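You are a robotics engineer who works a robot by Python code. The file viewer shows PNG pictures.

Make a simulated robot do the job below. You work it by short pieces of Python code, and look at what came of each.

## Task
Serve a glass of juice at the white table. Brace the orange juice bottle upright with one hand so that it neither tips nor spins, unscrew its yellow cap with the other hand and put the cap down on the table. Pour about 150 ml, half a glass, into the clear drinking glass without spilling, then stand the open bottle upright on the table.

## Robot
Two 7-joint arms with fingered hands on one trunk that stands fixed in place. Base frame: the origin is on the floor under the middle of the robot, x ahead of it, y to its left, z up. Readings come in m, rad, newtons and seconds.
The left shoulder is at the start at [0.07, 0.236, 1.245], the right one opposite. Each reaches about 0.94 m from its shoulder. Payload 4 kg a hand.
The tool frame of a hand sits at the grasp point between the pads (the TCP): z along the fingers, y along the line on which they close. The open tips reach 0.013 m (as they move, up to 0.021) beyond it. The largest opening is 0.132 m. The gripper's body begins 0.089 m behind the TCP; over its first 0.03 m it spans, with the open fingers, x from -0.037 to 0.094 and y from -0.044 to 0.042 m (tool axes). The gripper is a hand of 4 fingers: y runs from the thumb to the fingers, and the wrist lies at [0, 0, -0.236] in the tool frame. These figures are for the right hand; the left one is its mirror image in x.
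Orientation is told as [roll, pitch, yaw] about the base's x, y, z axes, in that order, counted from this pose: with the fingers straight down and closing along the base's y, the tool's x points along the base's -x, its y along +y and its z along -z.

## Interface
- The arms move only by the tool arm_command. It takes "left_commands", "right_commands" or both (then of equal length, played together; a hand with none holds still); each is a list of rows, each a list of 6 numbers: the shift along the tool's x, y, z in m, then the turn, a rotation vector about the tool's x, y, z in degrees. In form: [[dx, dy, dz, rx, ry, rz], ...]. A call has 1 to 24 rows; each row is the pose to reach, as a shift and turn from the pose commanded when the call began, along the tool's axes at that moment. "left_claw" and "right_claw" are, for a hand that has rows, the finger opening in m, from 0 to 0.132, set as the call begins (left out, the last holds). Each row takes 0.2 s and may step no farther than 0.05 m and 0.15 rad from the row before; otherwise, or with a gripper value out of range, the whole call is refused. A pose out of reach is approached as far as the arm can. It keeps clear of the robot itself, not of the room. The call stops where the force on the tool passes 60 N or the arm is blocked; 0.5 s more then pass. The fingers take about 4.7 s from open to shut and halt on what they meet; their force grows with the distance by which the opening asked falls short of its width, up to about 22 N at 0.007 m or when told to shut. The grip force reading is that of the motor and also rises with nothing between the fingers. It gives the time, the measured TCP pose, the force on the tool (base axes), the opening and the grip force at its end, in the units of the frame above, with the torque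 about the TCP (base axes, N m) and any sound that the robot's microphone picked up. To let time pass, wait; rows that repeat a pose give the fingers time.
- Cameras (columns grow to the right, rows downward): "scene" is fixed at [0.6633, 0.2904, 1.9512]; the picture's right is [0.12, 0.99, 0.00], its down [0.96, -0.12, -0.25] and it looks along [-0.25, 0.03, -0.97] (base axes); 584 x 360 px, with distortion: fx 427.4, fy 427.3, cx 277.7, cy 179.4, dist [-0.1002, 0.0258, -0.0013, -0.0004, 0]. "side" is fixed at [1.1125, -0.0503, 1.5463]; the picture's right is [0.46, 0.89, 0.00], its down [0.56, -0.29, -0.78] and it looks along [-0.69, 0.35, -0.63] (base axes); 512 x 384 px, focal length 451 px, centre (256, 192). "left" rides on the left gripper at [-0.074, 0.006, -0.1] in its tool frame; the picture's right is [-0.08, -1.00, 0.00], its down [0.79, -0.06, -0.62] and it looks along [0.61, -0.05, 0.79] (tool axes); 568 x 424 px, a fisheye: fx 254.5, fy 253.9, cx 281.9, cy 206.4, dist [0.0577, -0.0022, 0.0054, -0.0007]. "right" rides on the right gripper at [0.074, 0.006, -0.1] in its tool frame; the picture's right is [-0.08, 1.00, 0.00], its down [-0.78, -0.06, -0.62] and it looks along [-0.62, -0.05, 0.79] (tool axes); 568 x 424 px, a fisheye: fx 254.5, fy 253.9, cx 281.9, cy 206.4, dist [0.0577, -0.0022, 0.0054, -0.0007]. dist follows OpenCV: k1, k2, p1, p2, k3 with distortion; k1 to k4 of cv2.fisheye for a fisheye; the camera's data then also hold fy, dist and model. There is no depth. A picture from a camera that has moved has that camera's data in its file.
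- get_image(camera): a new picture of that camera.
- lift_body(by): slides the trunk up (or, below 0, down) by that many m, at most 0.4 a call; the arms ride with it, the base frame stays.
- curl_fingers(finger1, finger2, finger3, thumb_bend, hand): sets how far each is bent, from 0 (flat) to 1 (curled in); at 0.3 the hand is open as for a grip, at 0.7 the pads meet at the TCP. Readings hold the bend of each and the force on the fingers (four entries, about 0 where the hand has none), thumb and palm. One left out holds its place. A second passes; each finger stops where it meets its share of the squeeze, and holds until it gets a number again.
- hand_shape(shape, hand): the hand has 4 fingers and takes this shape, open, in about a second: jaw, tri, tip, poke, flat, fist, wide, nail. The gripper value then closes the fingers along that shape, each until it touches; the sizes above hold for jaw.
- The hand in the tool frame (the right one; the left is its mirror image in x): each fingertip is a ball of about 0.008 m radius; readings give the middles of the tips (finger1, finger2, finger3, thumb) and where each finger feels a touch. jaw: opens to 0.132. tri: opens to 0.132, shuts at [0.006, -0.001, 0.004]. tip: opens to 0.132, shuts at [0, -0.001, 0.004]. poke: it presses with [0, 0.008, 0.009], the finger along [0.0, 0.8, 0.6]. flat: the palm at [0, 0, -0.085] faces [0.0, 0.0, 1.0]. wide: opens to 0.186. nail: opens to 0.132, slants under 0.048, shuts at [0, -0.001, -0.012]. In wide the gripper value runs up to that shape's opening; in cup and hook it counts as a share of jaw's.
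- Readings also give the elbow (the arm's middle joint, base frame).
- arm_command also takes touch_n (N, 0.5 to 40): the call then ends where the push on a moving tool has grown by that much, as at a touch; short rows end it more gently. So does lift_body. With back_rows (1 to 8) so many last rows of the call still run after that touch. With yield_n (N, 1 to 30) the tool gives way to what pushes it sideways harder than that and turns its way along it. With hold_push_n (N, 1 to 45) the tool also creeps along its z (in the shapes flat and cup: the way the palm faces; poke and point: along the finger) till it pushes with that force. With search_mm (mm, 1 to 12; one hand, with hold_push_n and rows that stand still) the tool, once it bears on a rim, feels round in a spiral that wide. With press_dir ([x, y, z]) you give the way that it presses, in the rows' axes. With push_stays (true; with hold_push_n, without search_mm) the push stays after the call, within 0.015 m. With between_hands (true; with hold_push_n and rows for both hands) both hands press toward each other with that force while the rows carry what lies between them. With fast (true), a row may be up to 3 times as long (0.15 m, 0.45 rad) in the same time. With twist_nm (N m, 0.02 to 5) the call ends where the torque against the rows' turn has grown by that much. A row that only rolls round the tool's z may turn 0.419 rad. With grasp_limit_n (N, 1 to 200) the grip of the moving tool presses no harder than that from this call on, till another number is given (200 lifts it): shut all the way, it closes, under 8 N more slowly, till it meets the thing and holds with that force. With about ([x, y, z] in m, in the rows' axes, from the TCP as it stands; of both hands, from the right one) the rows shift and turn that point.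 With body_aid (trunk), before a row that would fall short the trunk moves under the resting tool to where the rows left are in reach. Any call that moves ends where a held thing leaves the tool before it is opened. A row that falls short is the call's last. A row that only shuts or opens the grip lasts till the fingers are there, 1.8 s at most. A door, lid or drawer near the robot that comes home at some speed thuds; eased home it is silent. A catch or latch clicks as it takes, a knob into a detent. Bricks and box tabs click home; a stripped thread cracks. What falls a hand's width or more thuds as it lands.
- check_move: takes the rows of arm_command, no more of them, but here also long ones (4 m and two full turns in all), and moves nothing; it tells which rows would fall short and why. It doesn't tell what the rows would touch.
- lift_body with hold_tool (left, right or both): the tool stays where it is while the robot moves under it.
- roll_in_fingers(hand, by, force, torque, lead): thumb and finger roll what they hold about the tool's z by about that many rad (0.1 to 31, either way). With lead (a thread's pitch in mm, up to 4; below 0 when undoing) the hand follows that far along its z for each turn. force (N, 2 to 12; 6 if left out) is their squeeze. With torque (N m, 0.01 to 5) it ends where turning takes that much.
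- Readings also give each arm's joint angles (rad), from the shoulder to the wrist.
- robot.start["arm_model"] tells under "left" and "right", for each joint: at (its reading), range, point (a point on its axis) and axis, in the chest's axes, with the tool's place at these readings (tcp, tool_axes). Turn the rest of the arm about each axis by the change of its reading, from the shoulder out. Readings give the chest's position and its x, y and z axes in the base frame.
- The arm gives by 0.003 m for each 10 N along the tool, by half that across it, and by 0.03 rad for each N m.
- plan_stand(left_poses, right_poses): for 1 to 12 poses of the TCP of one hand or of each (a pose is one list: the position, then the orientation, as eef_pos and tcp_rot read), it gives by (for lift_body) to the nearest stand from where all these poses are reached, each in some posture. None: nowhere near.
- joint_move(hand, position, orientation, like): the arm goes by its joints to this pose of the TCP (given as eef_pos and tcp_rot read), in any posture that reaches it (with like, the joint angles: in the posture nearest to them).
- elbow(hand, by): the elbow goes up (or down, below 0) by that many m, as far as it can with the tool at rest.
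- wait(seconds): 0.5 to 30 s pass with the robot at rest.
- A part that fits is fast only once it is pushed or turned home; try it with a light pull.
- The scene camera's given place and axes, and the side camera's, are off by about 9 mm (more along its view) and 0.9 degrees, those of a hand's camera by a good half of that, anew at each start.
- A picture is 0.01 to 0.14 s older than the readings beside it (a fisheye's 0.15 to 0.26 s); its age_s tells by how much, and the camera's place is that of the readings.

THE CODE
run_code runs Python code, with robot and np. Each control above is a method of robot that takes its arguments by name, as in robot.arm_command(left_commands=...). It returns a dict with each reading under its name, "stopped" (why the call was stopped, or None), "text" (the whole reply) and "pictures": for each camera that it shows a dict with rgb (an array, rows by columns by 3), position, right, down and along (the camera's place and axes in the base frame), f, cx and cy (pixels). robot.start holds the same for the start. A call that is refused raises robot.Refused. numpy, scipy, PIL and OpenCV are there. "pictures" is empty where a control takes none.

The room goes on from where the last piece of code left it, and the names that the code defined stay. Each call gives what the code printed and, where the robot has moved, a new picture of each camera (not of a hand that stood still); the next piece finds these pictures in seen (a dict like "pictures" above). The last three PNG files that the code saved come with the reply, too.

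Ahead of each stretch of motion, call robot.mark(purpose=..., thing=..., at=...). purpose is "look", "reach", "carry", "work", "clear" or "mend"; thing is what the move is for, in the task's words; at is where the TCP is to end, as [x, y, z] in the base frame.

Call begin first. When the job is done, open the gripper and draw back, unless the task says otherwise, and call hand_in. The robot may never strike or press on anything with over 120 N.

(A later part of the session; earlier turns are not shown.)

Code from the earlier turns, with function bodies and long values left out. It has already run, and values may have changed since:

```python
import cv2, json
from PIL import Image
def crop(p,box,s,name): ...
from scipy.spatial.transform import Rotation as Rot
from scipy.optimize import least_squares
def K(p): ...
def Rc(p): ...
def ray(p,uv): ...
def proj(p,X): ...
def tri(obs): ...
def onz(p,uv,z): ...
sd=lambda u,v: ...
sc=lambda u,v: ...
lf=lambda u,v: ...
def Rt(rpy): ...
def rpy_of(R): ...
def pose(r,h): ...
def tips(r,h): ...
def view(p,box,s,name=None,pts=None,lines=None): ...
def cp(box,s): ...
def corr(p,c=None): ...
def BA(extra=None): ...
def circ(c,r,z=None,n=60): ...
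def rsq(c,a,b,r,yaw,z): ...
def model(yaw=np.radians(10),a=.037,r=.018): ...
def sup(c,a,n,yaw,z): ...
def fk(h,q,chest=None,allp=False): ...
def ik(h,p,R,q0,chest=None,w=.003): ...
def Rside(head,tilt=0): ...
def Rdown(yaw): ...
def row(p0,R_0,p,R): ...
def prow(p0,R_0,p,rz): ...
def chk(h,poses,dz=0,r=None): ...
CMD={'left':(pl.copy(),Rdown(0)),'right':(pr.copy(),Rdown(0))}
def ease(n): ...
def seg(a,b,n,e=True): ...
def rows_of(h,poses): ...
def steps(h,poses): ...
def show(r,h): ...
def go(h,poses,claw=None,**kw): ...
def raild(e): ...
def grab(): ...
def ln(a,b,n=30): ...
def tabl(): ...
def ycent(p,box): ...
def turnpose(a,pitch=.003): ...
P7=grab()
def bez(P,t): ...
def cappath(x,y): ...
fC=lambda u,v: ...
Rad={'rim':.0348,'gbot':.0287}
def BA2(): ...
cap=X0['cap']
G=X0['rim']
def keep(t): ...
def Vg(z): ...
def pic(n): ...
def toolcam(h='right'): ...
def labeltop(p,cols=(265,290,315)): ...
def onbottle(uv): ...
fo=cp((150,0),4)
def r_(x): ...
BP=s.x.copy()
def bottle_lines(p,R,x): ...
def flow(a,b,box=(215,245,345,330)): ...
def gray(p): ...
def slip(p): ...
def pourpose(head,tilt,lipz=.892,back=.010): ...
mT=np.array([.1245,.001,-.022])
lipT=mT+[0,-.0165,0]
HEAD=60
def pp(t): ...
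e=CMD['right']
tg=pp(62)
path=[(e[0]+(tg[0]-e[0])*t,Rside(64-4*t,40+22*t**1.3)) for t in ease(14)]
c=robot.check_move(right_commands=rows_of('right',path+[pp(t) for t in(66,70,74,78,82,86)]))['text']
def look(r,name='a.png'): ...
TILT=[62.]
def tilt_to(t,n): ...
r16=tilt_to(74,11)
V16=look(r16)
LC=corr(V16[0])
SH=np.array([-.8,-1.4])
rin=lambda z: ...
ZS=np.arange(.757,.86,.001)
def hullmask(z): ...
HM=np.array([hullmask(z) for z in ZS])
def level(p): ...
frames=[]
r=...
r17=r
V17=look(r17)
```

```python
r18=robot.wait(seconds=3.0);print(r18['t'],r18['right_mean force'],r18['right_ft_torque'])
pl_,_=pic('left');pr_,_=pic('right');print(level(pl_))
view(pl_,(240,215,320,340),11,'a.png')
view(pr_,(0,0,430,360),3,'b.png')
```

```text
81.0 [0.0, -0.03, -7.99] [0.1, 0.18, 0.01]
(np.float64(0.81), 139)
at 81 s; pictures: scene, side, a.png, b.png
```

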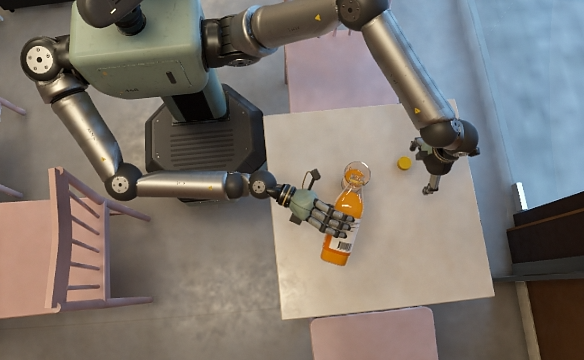

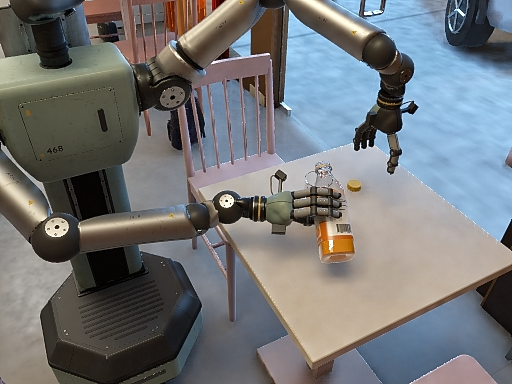

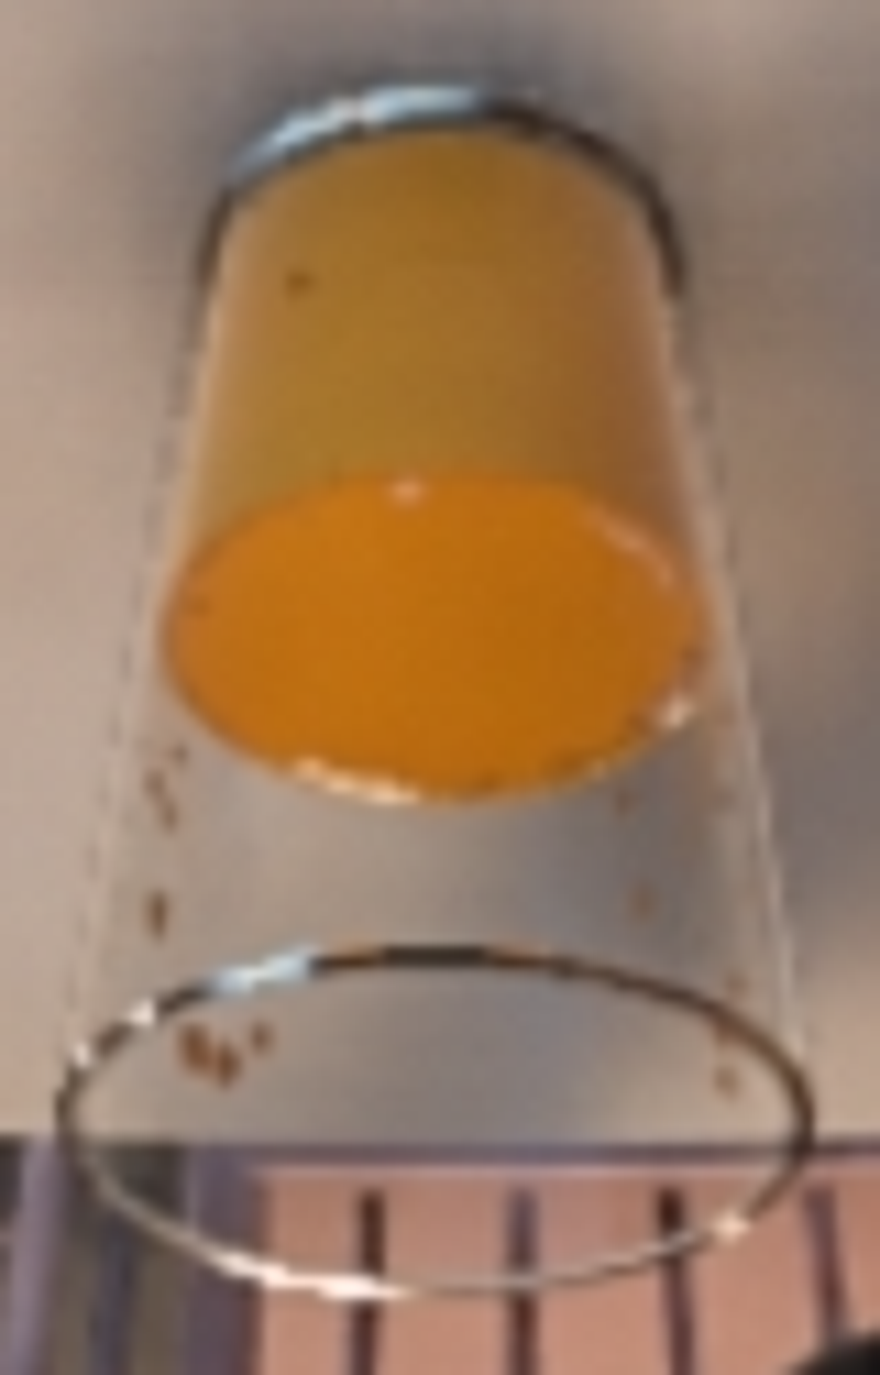

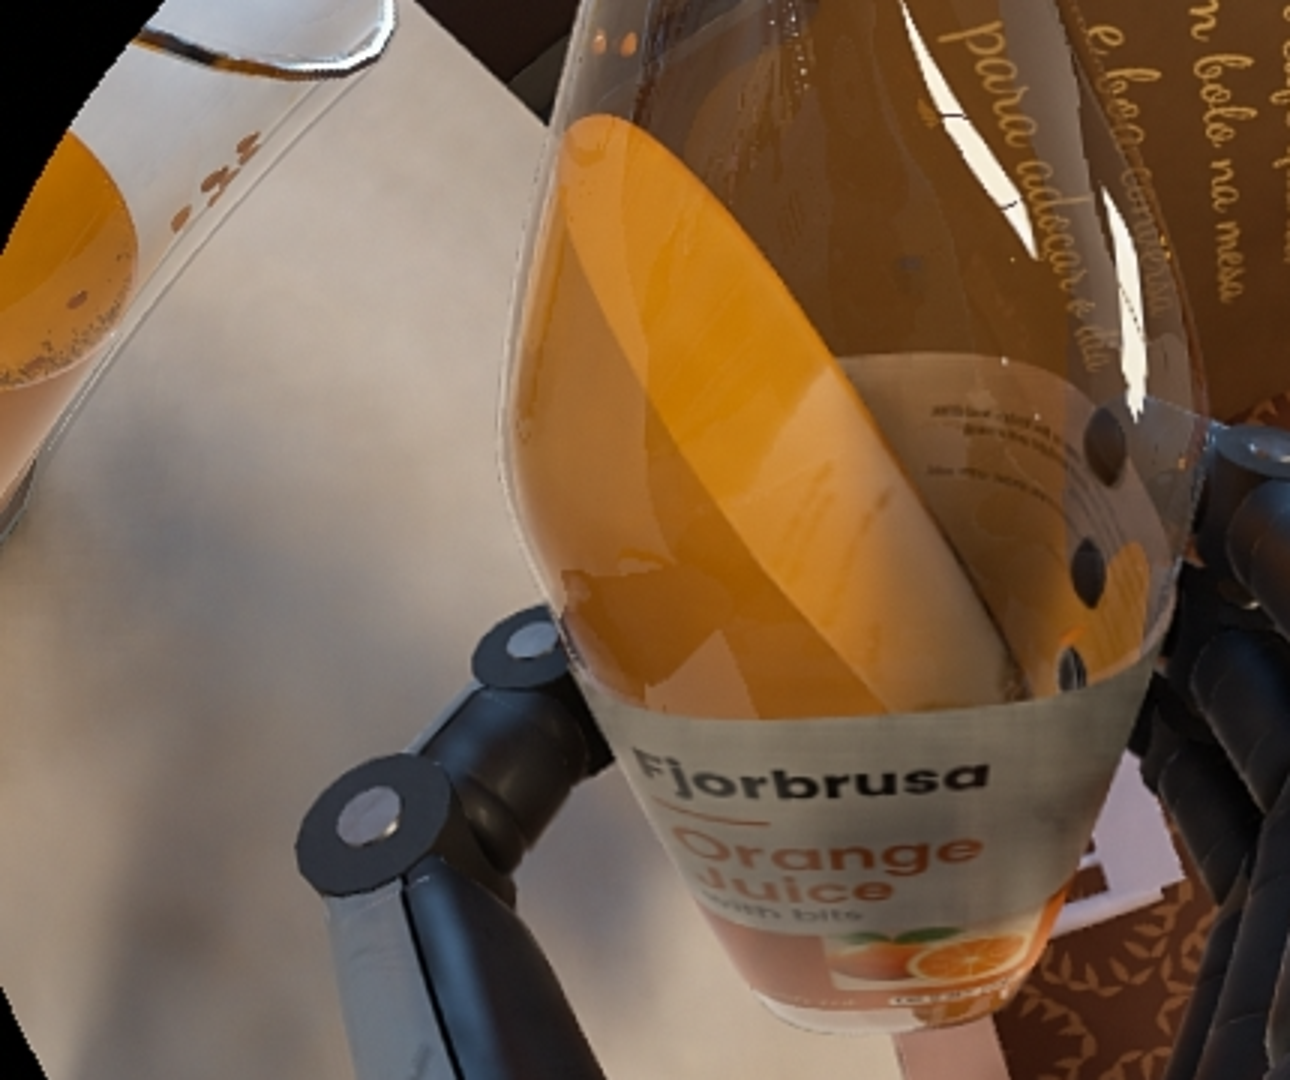

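```python
fg=cp((240,215),11);cam=corr(pl_)
def cres(z,r,uvs,sh):
    c=proj(cam,circ(G,r,z,241))+sh;a=c[:-1];d=c[1:]-a;o=[]
    for uv in uvs:
        uv=np.array(fg(*uv));i=np.argmin(np.linalg.norm(a+d/2-uv,axis=1));w=uv-a[i];o.append((d[i,0]*w[1]-d[i,1]*w[0])/np.linalg.norm(d[i]))
    return o
rimp=[(65,1110),(806,1125),(435,955),(430,1289),(143,1015),(730,1226),(235,1265),(650,985)]
surf=[(161,632),(708,632),(435,472),(435,801),(250,505),(620,515),(250,757),(630,757)]
bot=[(440,128),(330,148),(550,148),(250,205),(630,205),(222,280),(662,280)]
s=least_squares(lambda x:np.r_[cres(G[2],x[6],rimp,x[:2]),cres(x[2],x[3],surf,x[:2]),cres(x[4],x[5],bot,x[:2])],[0,0,.81,.03,.757,.027,.034],x_scale=[1,1,.001,.001,.001,.001,.001])
print(s.x,s.fun.round(1));_,_,z1,r1_,z0,r0_,_=s.x
vol=lambda z:(lambda r:np.pi*(z-z0)*(r0_**2+r0_*r+r*r)/3*1e6)(r0_+(r1_-r0_)*(z-z0)/(z1-z0))
print('now',vol(z1),'full',vol(.869),[(z,round(vol(z))) for z in(.812,.814,.816,.818)])
```

```text
[-0.7592 -1.253   0.8113  0.0293  0.7583  0.0262  0.0345] [-0.2 -0.3  0.2 -0.   0.2  0.2  0.3  0.1 -0.1 -0.6 -0.   0.1  0.7 -0.2  0.1  0.3  0.  -0.   0.1 -0.2  0.1 -0.3  0.4]
now 128.12118397375104 full 302.4249867305435 [(0.812, 130), (0.814, 135), (0.816, 141), (0.818, 146)]
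at 81 s; pictures: none, as the robot has not moved
```

```python
ZS=np.arange(.80,.84,.00025);HM=np.array([hullmask(z) for z in ZS])
def level(p):
    h=cv2.cvtColor(np.array(p['rgb']).astype(np.uint8)[215:335,235:325],cv2.COLOR_RGB2HSV)
    o=(h[...,0]>=8)&(h[...,0]<=25)&(h[...,1]>125)
    return float(ZS[np.argmax((HM*(2*o.astype(np.int8)-1)).sum((1,2)))])
dz_=z1-level(pl_);print(dz_)
robot.mark(purpose='work',thing='orange juice bottle',at=[float(v) for v in pp(80)[0]])
r=tilt_to(80,11);frames=[]
for i in range(6):
    q_,_=pic('left');v=vol(level(q_)+dz_);frames.append(q_);print(r['t'],round(v,1),r.get('right_mean force'))
    if v>143: break
    if i<5: r=robot.wait(seconds=.5)
r19=tilt_to(64,7);V19=look(r19);print(r19['t'],vol(level(V19[0])+dz_))
Image.fromarray(np.concatenate([view(f_,(240,215,330,385),3) for f_ in frames[:6]],1)).save('b.png')
```

```text
0.0010341401380926651
83.6 139.7 None
85.0 147.2 [0.06, -0.01, -8.23]
lip-G [ 0.0123 -0.0065  0.0474] tilt 64.21582239284969
slip (-6, -1, 0.89)
87.6 151.4160473336143
at 88 s; pictures: scene, side, a.png, b.png
```

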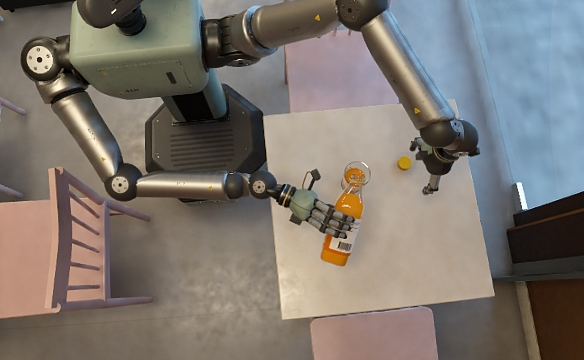

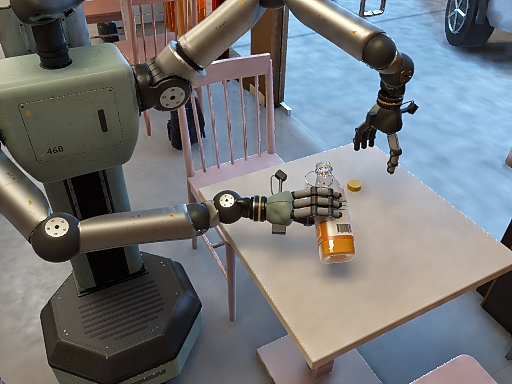

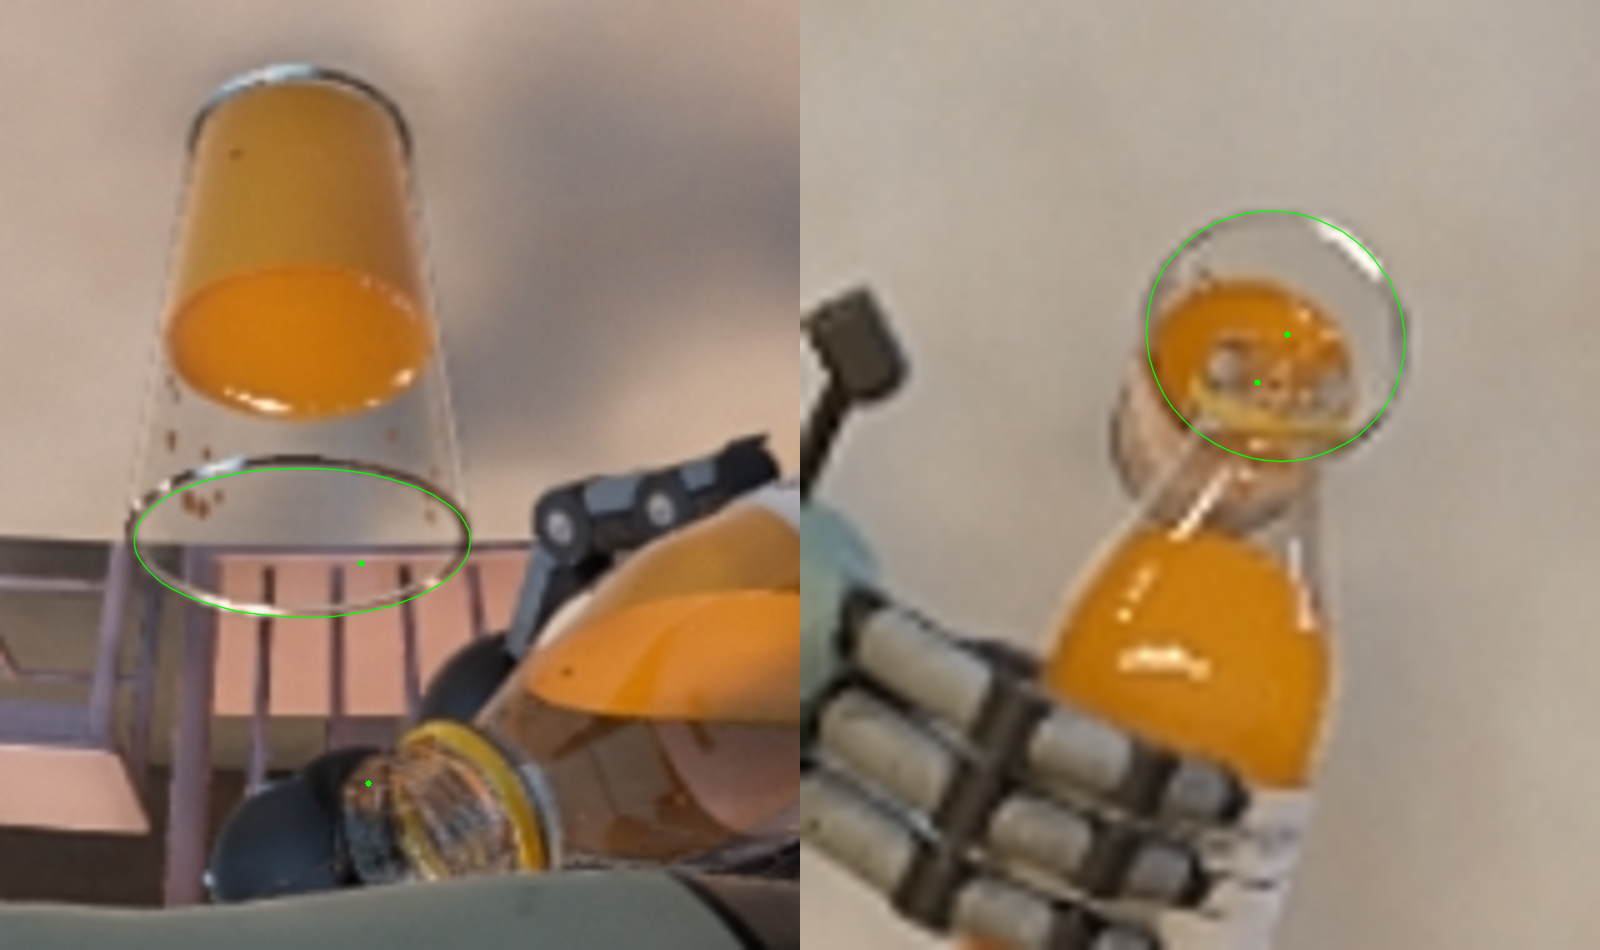

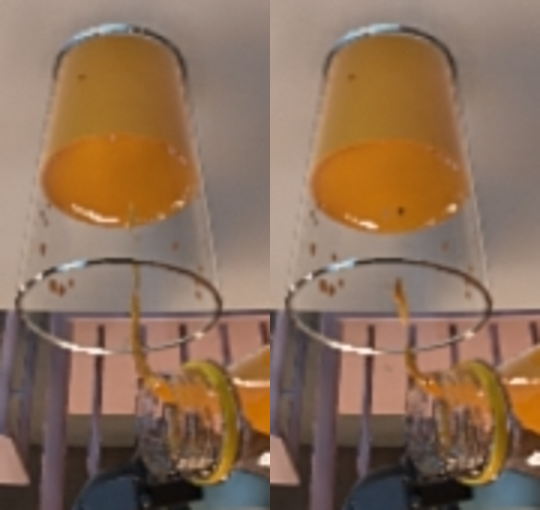

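```python
Rb=Rot.from_rotvec(np.radians([0,8.2,.4])).as_matrix()
e=CMD['right'];pset=np.array([.497,.408,.870])
path=[]
for t in ease(24):
    path.append((bez([e[0],e[0]+[0,-.01,.008],pset+[.002,.005,.022],pset],t),Rside(60+4*t,64*(1-t))@Rot.from_rotvec(-t*Rot.from_matrix(Rb).as_rotvec()).as_matrix()))
print(steps('right',path),[float(round(bottle_lines(p,R,BP)[0][:,2].min()-.005,3)) for p,R in path])
c=robot.check_move(right_commands=rows_of('right',path))['text'];print(c)
if c.startswith('every'):
    robot.mark(purpose='carry',thing='orange juice bottle',at=[.497,.408,.858])
    r20=go('right',path);show(r20,'right')
    pr_,_=pic('right');print(slip(pr_))
    L=bottle_lines(*pose(r20,'right'),BP);print('lowest',L[0][:,2].min()-.005)
    view(corr(pic('side')[0]),(250,140,350,270),8,'a.png',None,L);view(corr(pic('left')[0]),(220,210,420,400),5,'b.png',None,L);view(corr(pic('scene')[0]),(280,150,380,250),9,'c.png',None,L)
```

```text
(np.float64(0.004692219883167523), 0.06386794581224901) [0.792, 0.791, 0.789, 0.787, 0.785, 0.783, 0.781, 0.779, 0.777, 0.775, 0.773, 0.772, 0.771, 0.769, 0.768, 0.767, 0.766, 0.765, 0.764, 0.763, 0.763, 0.762, 0.762, 0.761]
every row is in reach
right fingertips at the last pose, as now bent (base frame): [[0.536, 0.396, 0.893], [0.535, 0.393, 0.87], [0.533, 0.39, 0.847], [0.458, 0.428, 0.87]]
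t 93.0 stopped None
   right_eef_pos: [0.4955, 0.4054, 0.8713]
   right_tcp_rot: [0.049, 1.426, -1.975]
   right_ft_force: [-0.4, -0.2, -8.1]
   right_ft_torque: [-0.02, -0.02, -0.01]
   right_grip_width: 0.0663
   right_gripper_force: 22.0
   right_shape: jaw
   right_bend: [0.5, 0.5, 0.5, 0.5]
   right_finger forces: [7.0, 7.2, 7.4, 0.0, 21.6, 0.0]
   right_fingertips: [[0.0225, 0.0401, 0.0049], [0.0001, 0.0412, 0.0058], [-0.0226, 0.0413, 0.0064], [0.0006, -0.0436, 0.0037]]
   right_touch: [[0.0223, 0.0354, 0.0053], [0.0003, 0.0347, 0.0051], [-0.0228, 0.0355, 0.0051], [-0.0003, -0.037, 0.003]]
   right_joint angles: [0.791, -0.169, -1.22, 1.534, -0.099, -0.546, 2.285]
   right_elbow: [0.3183, -0.147, 0.8164]
   right joints allow a turn about the tool's z of: [0.349, -3.316]
   chest position: [0.0036, 0.0027, 1.047]
(-5, 1, 0.93)
lowest 0.7620966765806266
at 93 s; pictures: scene, right, side, a.png, b.png, c.png
```

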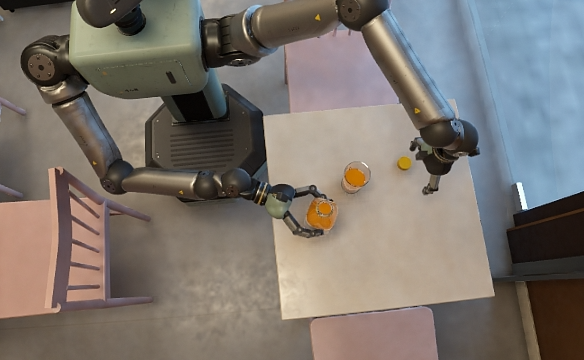

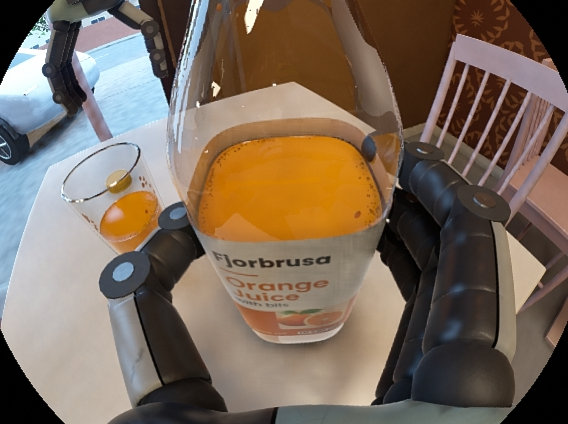

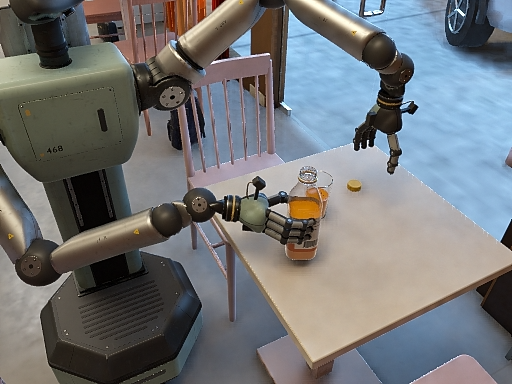

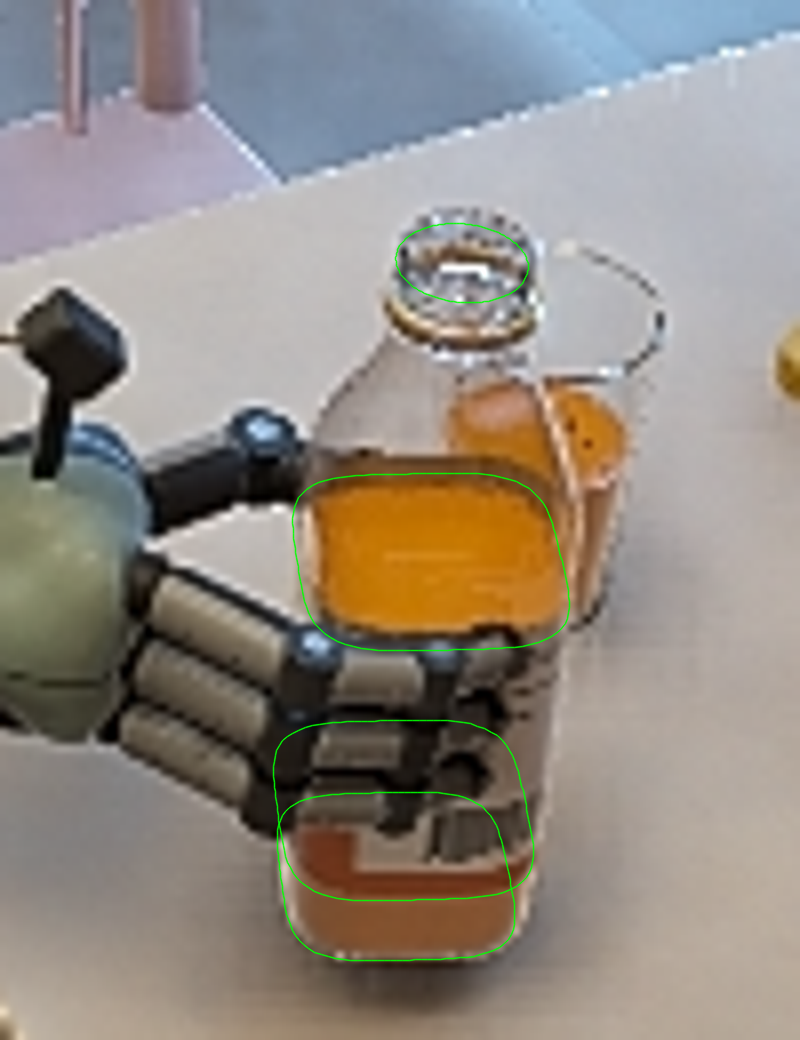

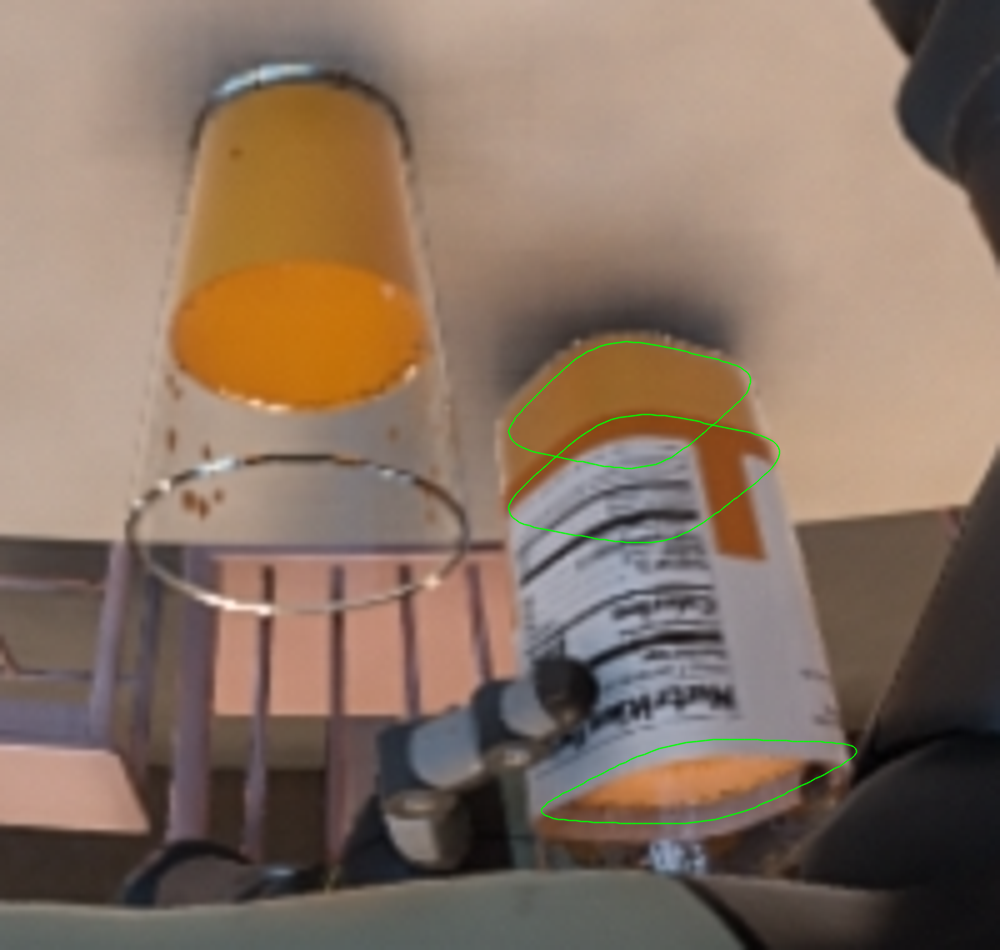

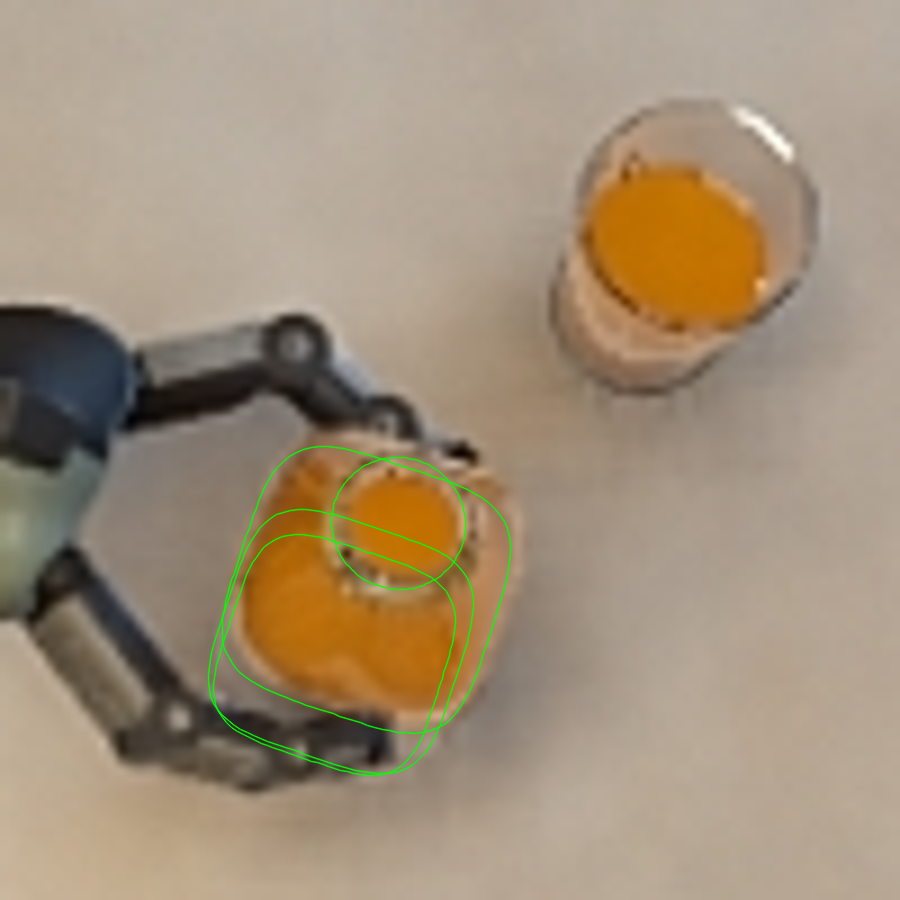

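```python
e=CMD['right']
r21=go('right',[(e[0]-[0,0,d],e[1]) for d in(.002,.005,.008,.010,.011,.012,.013,.014,.015,.016,.017,.018,.019,.020)],touch_n=6.5);show(r21,'right')
pr_,_=pic('right');print(slip(pr_))
```

```text
t 95.7 stopped stopped in row 11 (right hand): the force on the tool changed by as much as was asked; the commanded pose now lies on the row's line, as far along as the tool got
   right_eef_pos: [0.4973, 0.4042, 0.8579]
   right_tcp_rot: [0.035, 1.427, -1.989]
   right_ft_force: [0.5, -0.7, -2.7]
   right_ft_torque: [0.07, 0.04, -0.01]
   right_grip_width: 0.0663
   right_gripper_force: 22.4
   right_shape: jaw
   right_bend: [0.5, 0.5, 0.5, 0.5]
   right_finger forces: [7.3, 7.4, 7.6, 0.0, 21.2, 0.0]
   right_fingertips: [[0.0234, 0.0415, 0.0046], [0.0001, 0.0412, 0.0058], [-0.0226, 0.0413, 0.0064], [0.0003, -0.0433, 0.0035]]
   right_touch: [[0.023, 0.0349, 0.0054], [0.0005, 0.0355, 0.0055], [-0.0229, 0.0356, 0.0054], [0.0001, -0.0374, 0.0032]]
   right_joint angles: [0.771, -0.164, -1.229, 1.517, -0.08, -0.52, 2.265]
   right_elbow: [0.3144, -0.1497, 0.8115]
   right joints allow a turn about the tool's z of: [0.349, -3.316]
   chest position: [0.0033, 0.0023, 1.047]
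   stopped in row 11 (right hand): the force on the tool changed by as much as was asked; the commanded pose now lies on the row's line, as far along as the tool got
(-4, 0, 0.95)
at 96 s; pictures: scene, right, side
```

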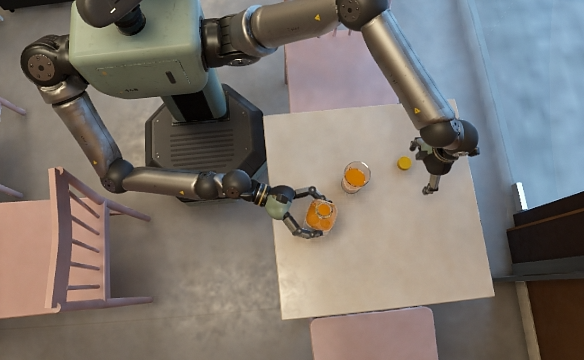

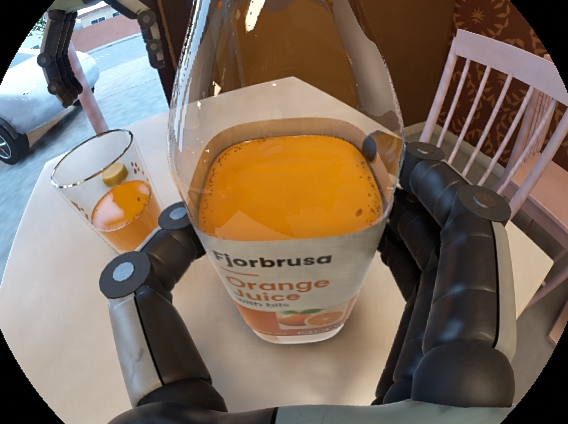

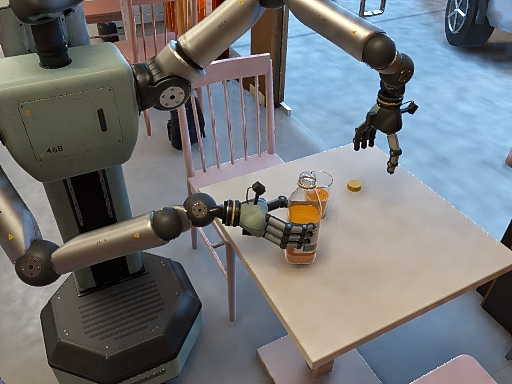

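```python
robot.mark(purpose='clear',thing='orange juice bottle',at=[.45,.28,1.06])
r22=go('right',[CMD['right']],claw=.118);show(r22,'right')
ps,_=pic('scene');view(ps,(280,150,380,250),9,'c.png')
```

```text
t 98.5 stopped None
   right_eef_pos: [0.4972, 0.4042, 0.8577]
   right_tcp_rot: [0.049, 1.426, -1.976]
   right_ft_force: [-0.9, -0.4, -0.4]
   right_mean force: [0.0, -0.01, -0.61]
   right_ft_torque: [0.03, 0.0, -0.01]
   right_grip_width: 0.1178
   right_gripper_force: 0.2
   right_shape: jaw
   right_bend: [0.34, 0.34, 0.34, 0.34]
   right_finger forces: [0.1, 0.0, 0.0, 0.1, 0.0, 0.0]
   right_fingertips: [[0.0229, 0.0672, 0.0051], [0.0003, 0.0671, 0.0048], [-0.0222, 0.0666, 0.0046], [0.0004, -0.0688, 0.004]]
   right_joint angles: [0.771, -0.166, -1.23, 1.515, -0.08, -0.52, 2.265]
   right_elbow: [0.3144, -0.1497, 0.8115]
   right joints allow a turn about the tool's z of: [0.349, -3.316]
   chest position: [0.0022, 0.0022, 1.0453]
at 99 s; pictures: scene, right, side, c.png
```

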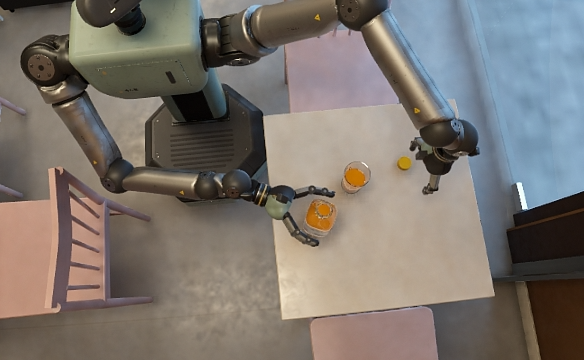

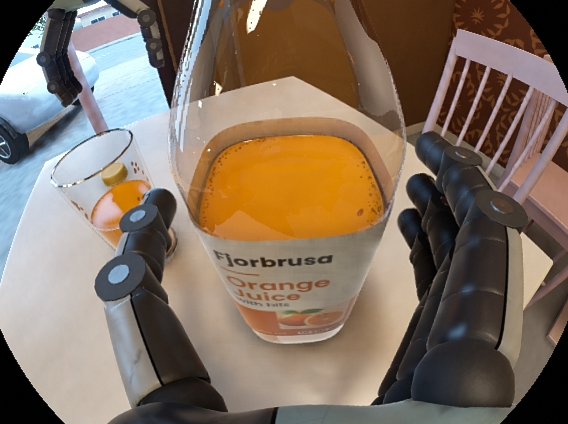

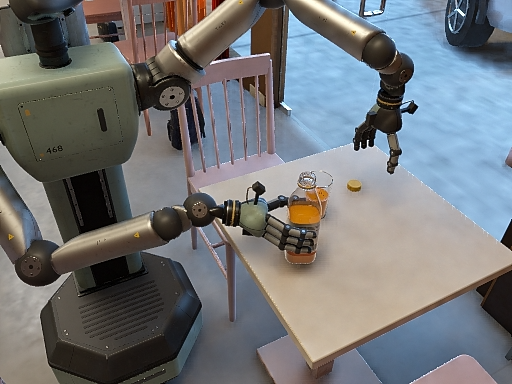

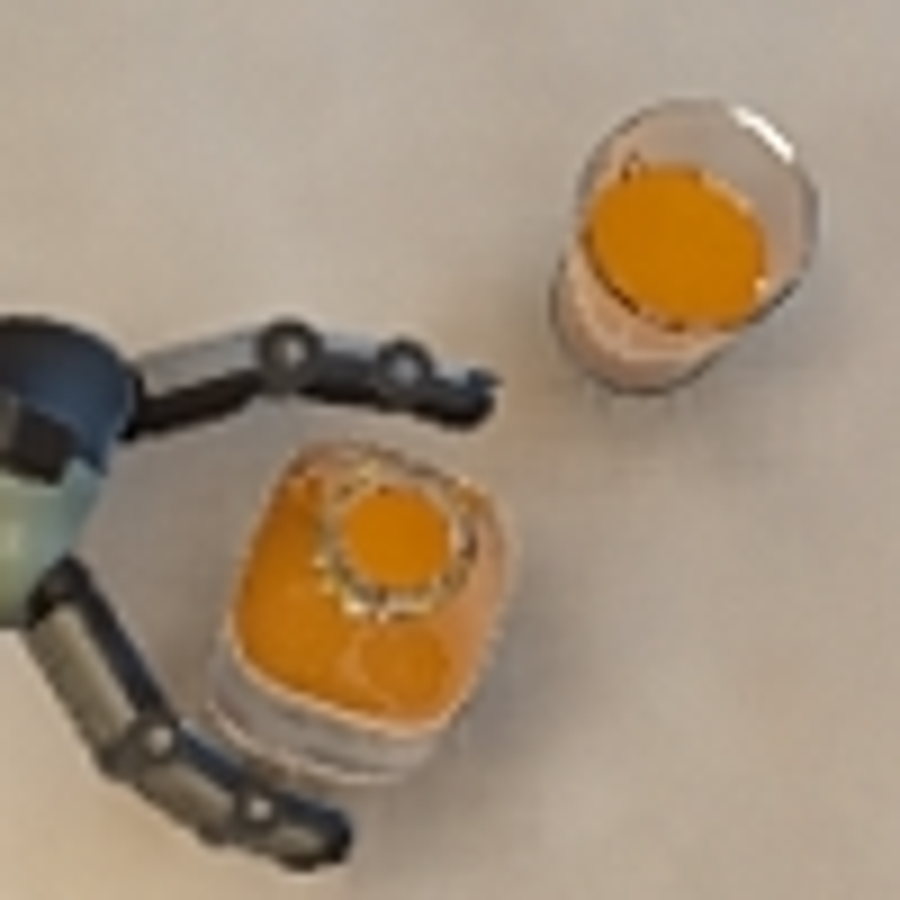

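```python
pf,_=pic('left');print('ml',vol(level(pf)+dz_))
robot.mark(purpose='clear',thing='orange juice bottle',at=[.47,.29,1.09])
r23=robot.lift_body(by=.2);print(r23['stopped'],r23['right_eef_pos'],r23['left_eef_pos'],r23['right_elbow'],r23['right_finger forces'])
CMD['right']=pose(r23,'right');CMD['left']=pose(r23,'left')
if not r23['stopped'] and r23['right_eef_pos'][2]>1.04:
    e=CMD['right'];path=seg(e,(np.array([.47,.29,1.09]),e[1]),7)
    c=robot.check_move(right_commands=rows_of('right',path))['text'];print(c)
    if c.startswith('every'):
        r24=go('right',path,claw=.132);show(r24,'right')
ps,_=pic('scene');pd,_=pic('side')
view(ps,(250,85,510,335),4,'a.png');view(pd,(220,140,400,290),6,'b.png');view(pf,(240,215,320,340),9,'c.png')
```

```text
ml 143.79269074445014
None [0.4964, 0.4046, 1.0555] [0.3993, 0.6843, 1.0906] [0.314, -0.1484, 1.0096] [0.1, 0.0, 0.0, 0.1, 0.0, 0.0]
every row is in reach
right fingertips at the last pose, as now bent (base frame): [[0.534, 0.268, 1.114], [0.532, 0.265, 1.091], [0.531, 0.262, 1.068], [0.41, 0.324, 1.09]]
t 103.3 stopped None
   right_eef_pos: [0.4702, 0.2886, 1.0917]
   right_tcp_rot: [0.05, 1.426, -1.973]
   right_ft_force: [0.3, -0.6, 0.3]
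   right_ft_torque: [0.0, -0.01, 0.0]
   right_grip_width: 0.1317
   right_gripper_force: 0.0
   right_shape: jaw
   right_bend: [0.3, 0.3, 0.3, 0.3]
   right_finger forces: [0.0, 0.1, 0.1, 0.1, 0.0, 0.0]
   right_fingertips: [[0.0236, 0.0738, 0.0052], [0.0004, 0.0741, 0.0045], [-0.0237, 0.0744, 0.0052], [-0.0005, -0.0764, 0.0042]]
   right_joint angles: [0.71, 0.122, -1.121, 1.958, -0.244, -0.661, 2.379]
   right_elbow: [0.3066, -0.2499, 0.9934]
   right joints allow a turn about the tool's z of: [0.873, -5.585]
   chest position: [0.0044, 0.0029, 1.2452]
at 103 s; pictures: scene, right, left, side, a.png, b.png, c.png
```

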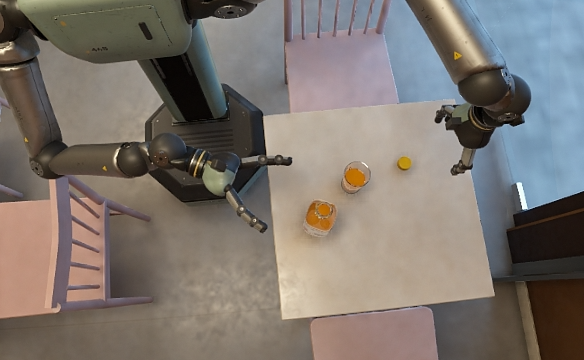

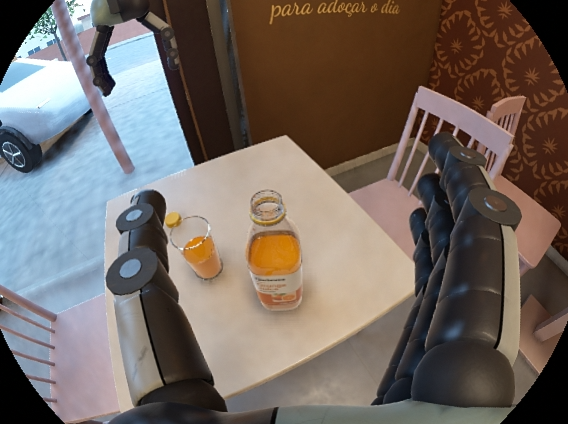

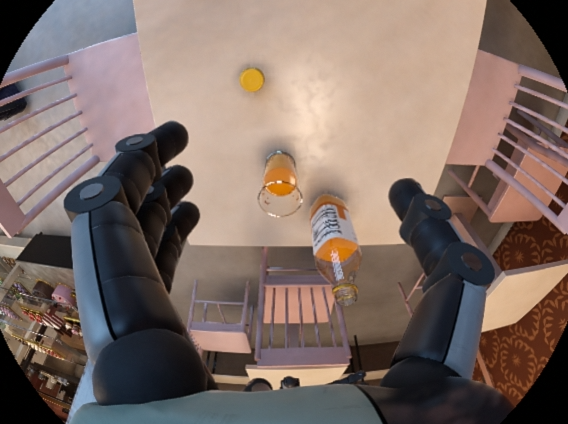

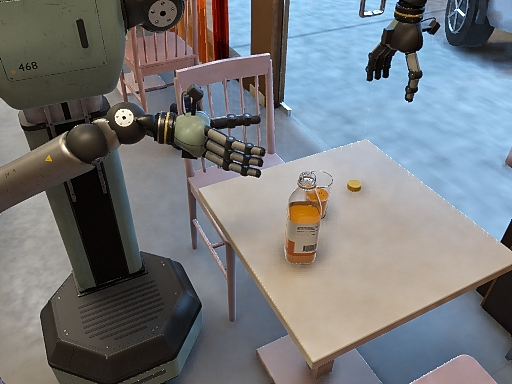

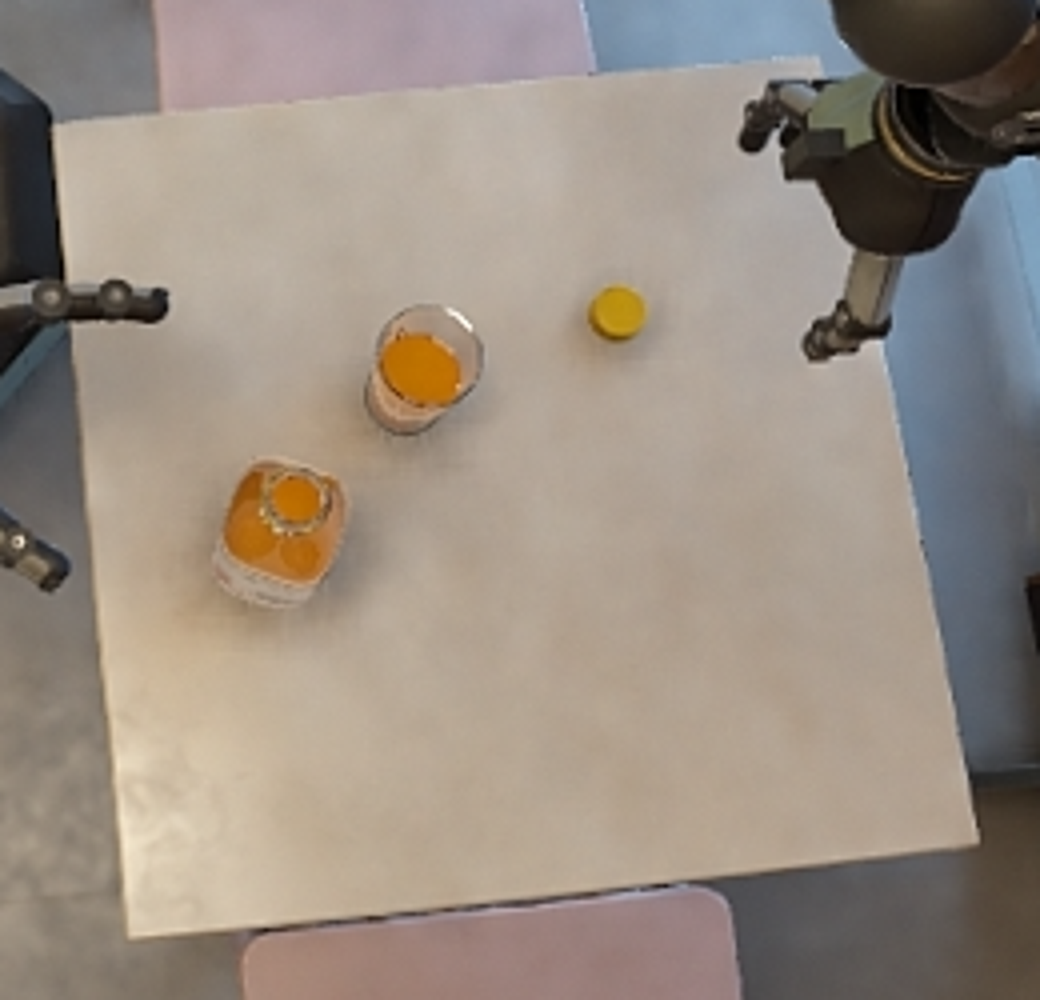

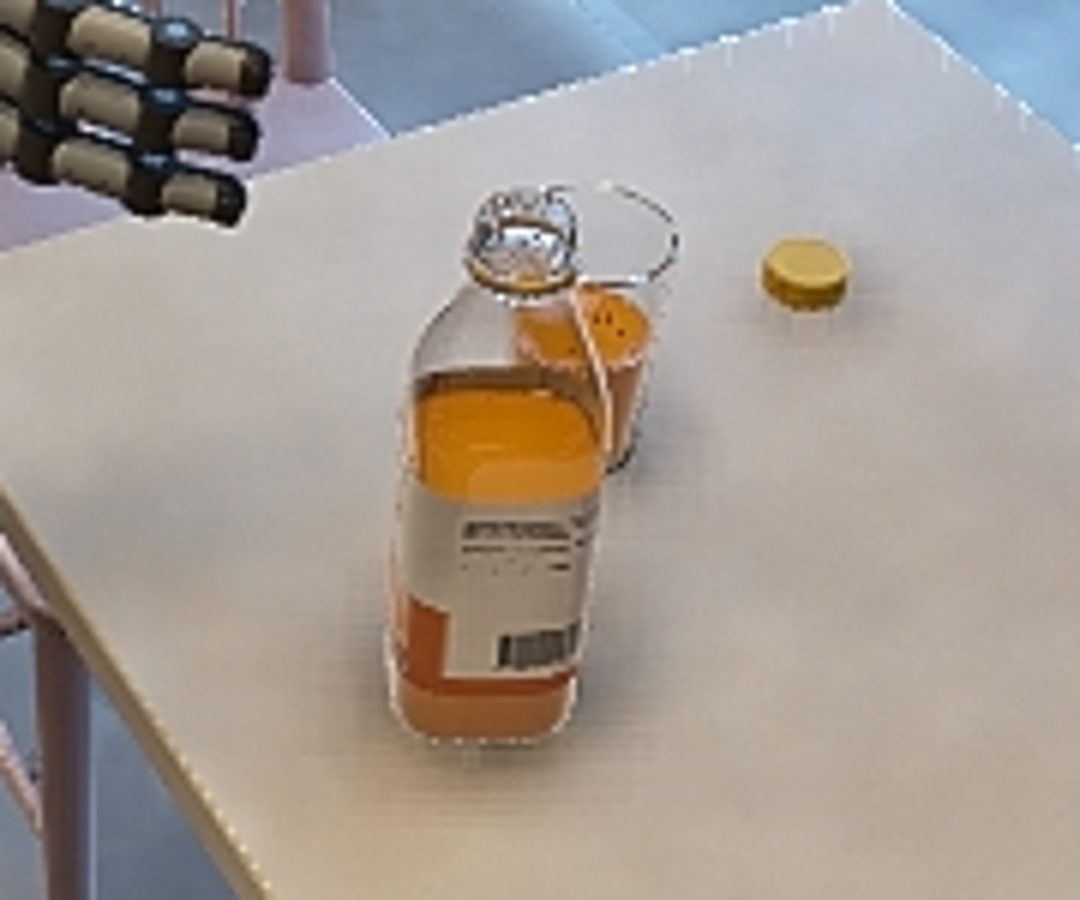

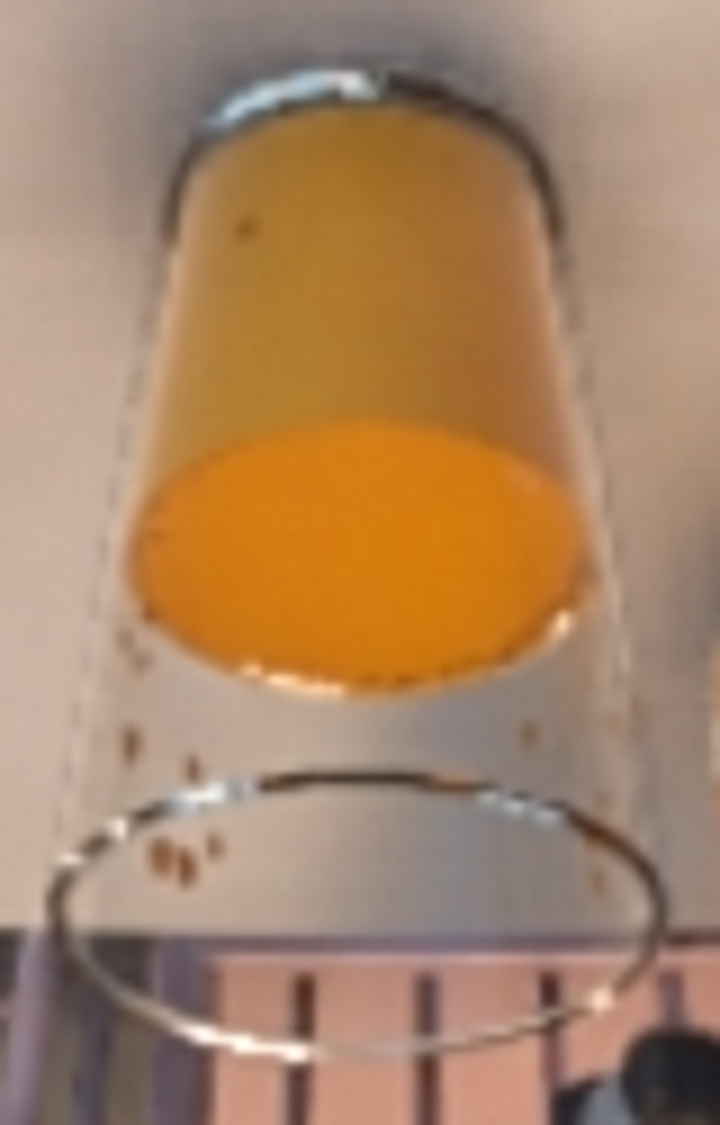

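```python
def surf_fit(p,uvs,c0,yaw):
    q=corr(p)
    def r_(x):
        c=proj(q,sup(c0+x[2]*np.array([np.cos(yaw),np.sin(yaw)]),x[1],4,yaw,x[0]));a=c[:-1];d=c[1:]-a;o=[]
        for uv in uvs:
            uv=np.array(uv);i=np.argmin(np.linalg.norm(a+d/2-uv,axis=1));w=uv-a[i];o.append((d[i,0]*w[1]-d[i,1]*w[0])/np.linalg.norm(d[i]))
        return o
    s=least_squares(r_,[.89,.035,0],x_scale=.001);return s.x,s.fun.round(1)
a_=surf_fit(P7['right'],[fo(*u) for u in[(95,395),(986,330),(700,243),(450,260),(250,305),(500,385),(200,408),(800,368)]],cap[:2],np.radians(12.5));print(a_)
p_,R_=pose(r21,'right');cb=bottle_lines(p_,R_,BP)[2][:-1].mean(0);print(cb)
b_=surf_fit(pr_,[(290,137),(250,139),(330,139),(199,210),(382,210),(210,165),(368,170)],cb[:2],np.radians(-26));print(b_)
print('ml out of bottle',3.708*((a_[0][1]+b_[0][1])/2)**2*(a_[0][0]-b_[0][0])*1e6)
```

```text
(array([0.8889, 0.0627, 0.002 ]), array([  2.3,   1.5,  15.2,  14.8,  10.7, -17.5, -11.1, -15.8]))
[0.4958 0.3983 0.8789]
(array([ 0.8726,  0.0363, -0.0021]), array([ 0.1,  1.5, -2. , -1.4,  0.2,  1.7,  0. ]))
ml out of bottle 147.92784927565293
at 103 s; pictures: none, as the robot has not moved
```

```python
def surf_fit2(p,uvs,c0,yaw,z_,a):
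    q=corr(p)
    def r_(x):
        c=proj(q,sup(c0+x[1]*np.array([np.cos(yaw),np.sin(yaw)]),a,4,yaw,x[0]));A=c[:-1];d=c[1:]-A;o=[]
        for uv in uvs:
            uv=np.array(uv);i=np.argmin(np.linalg.norm(A+d/2-uv,axis=1));w=uv-A[i];o.append((d[i,0]*w[1]-d[i,1]*w[0])/np.linalg.norm(d[i]))
        return o
    s=least_squares(r_,[z_,0],x_scale=.001,bounds=([z_-.008,-.005],[z_+.008,.005]));return s.x,s.fun.round(1)
for a in(.035,.036):
    a_=surf_fit2(P7['right'],[fo(*u) for u in[(95,395),(986,330),(700,243),(450,260),(250,305),(500,385),(200,408),(800,368)]],cap[:2],np.radians(12.5),.904,a)
    b_=surf_fit2(pr_,[(290,137),(250,139),(330,139),(199,210),(382,210),(210,165),(368,170)],cb[:2],np.radians(-26),.872,a)
    print(a_,b_,'ml',3.708*a*a*(a_[0][0]-b_[0][0])*1e6)
```

```text
(array([0.901, 0.002]), array([ 4.5,  4. ,  0.9,  0.3, -1.4,  1.7,  0.2,  1.3])) (array([ 0.8741, -0.0019]), array([-1. ,  0.5, -3. ,  0.5,  2.2,  2.8,  0.8])) ml 122.3051714340215
(array([0.901, 0.002]), array([ 1.5,  1. ,  0.7,  0.1, -1.9,  0.8, -0.9,  0.4])) (array([ 0.873, -0.002]), array([-0.2,  1.2, -2.3, -1. ,  0.7,  1.9,  0.2])) ml 134.68966493916355
at 103 s; pictures: none, as the robot has not moved
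```

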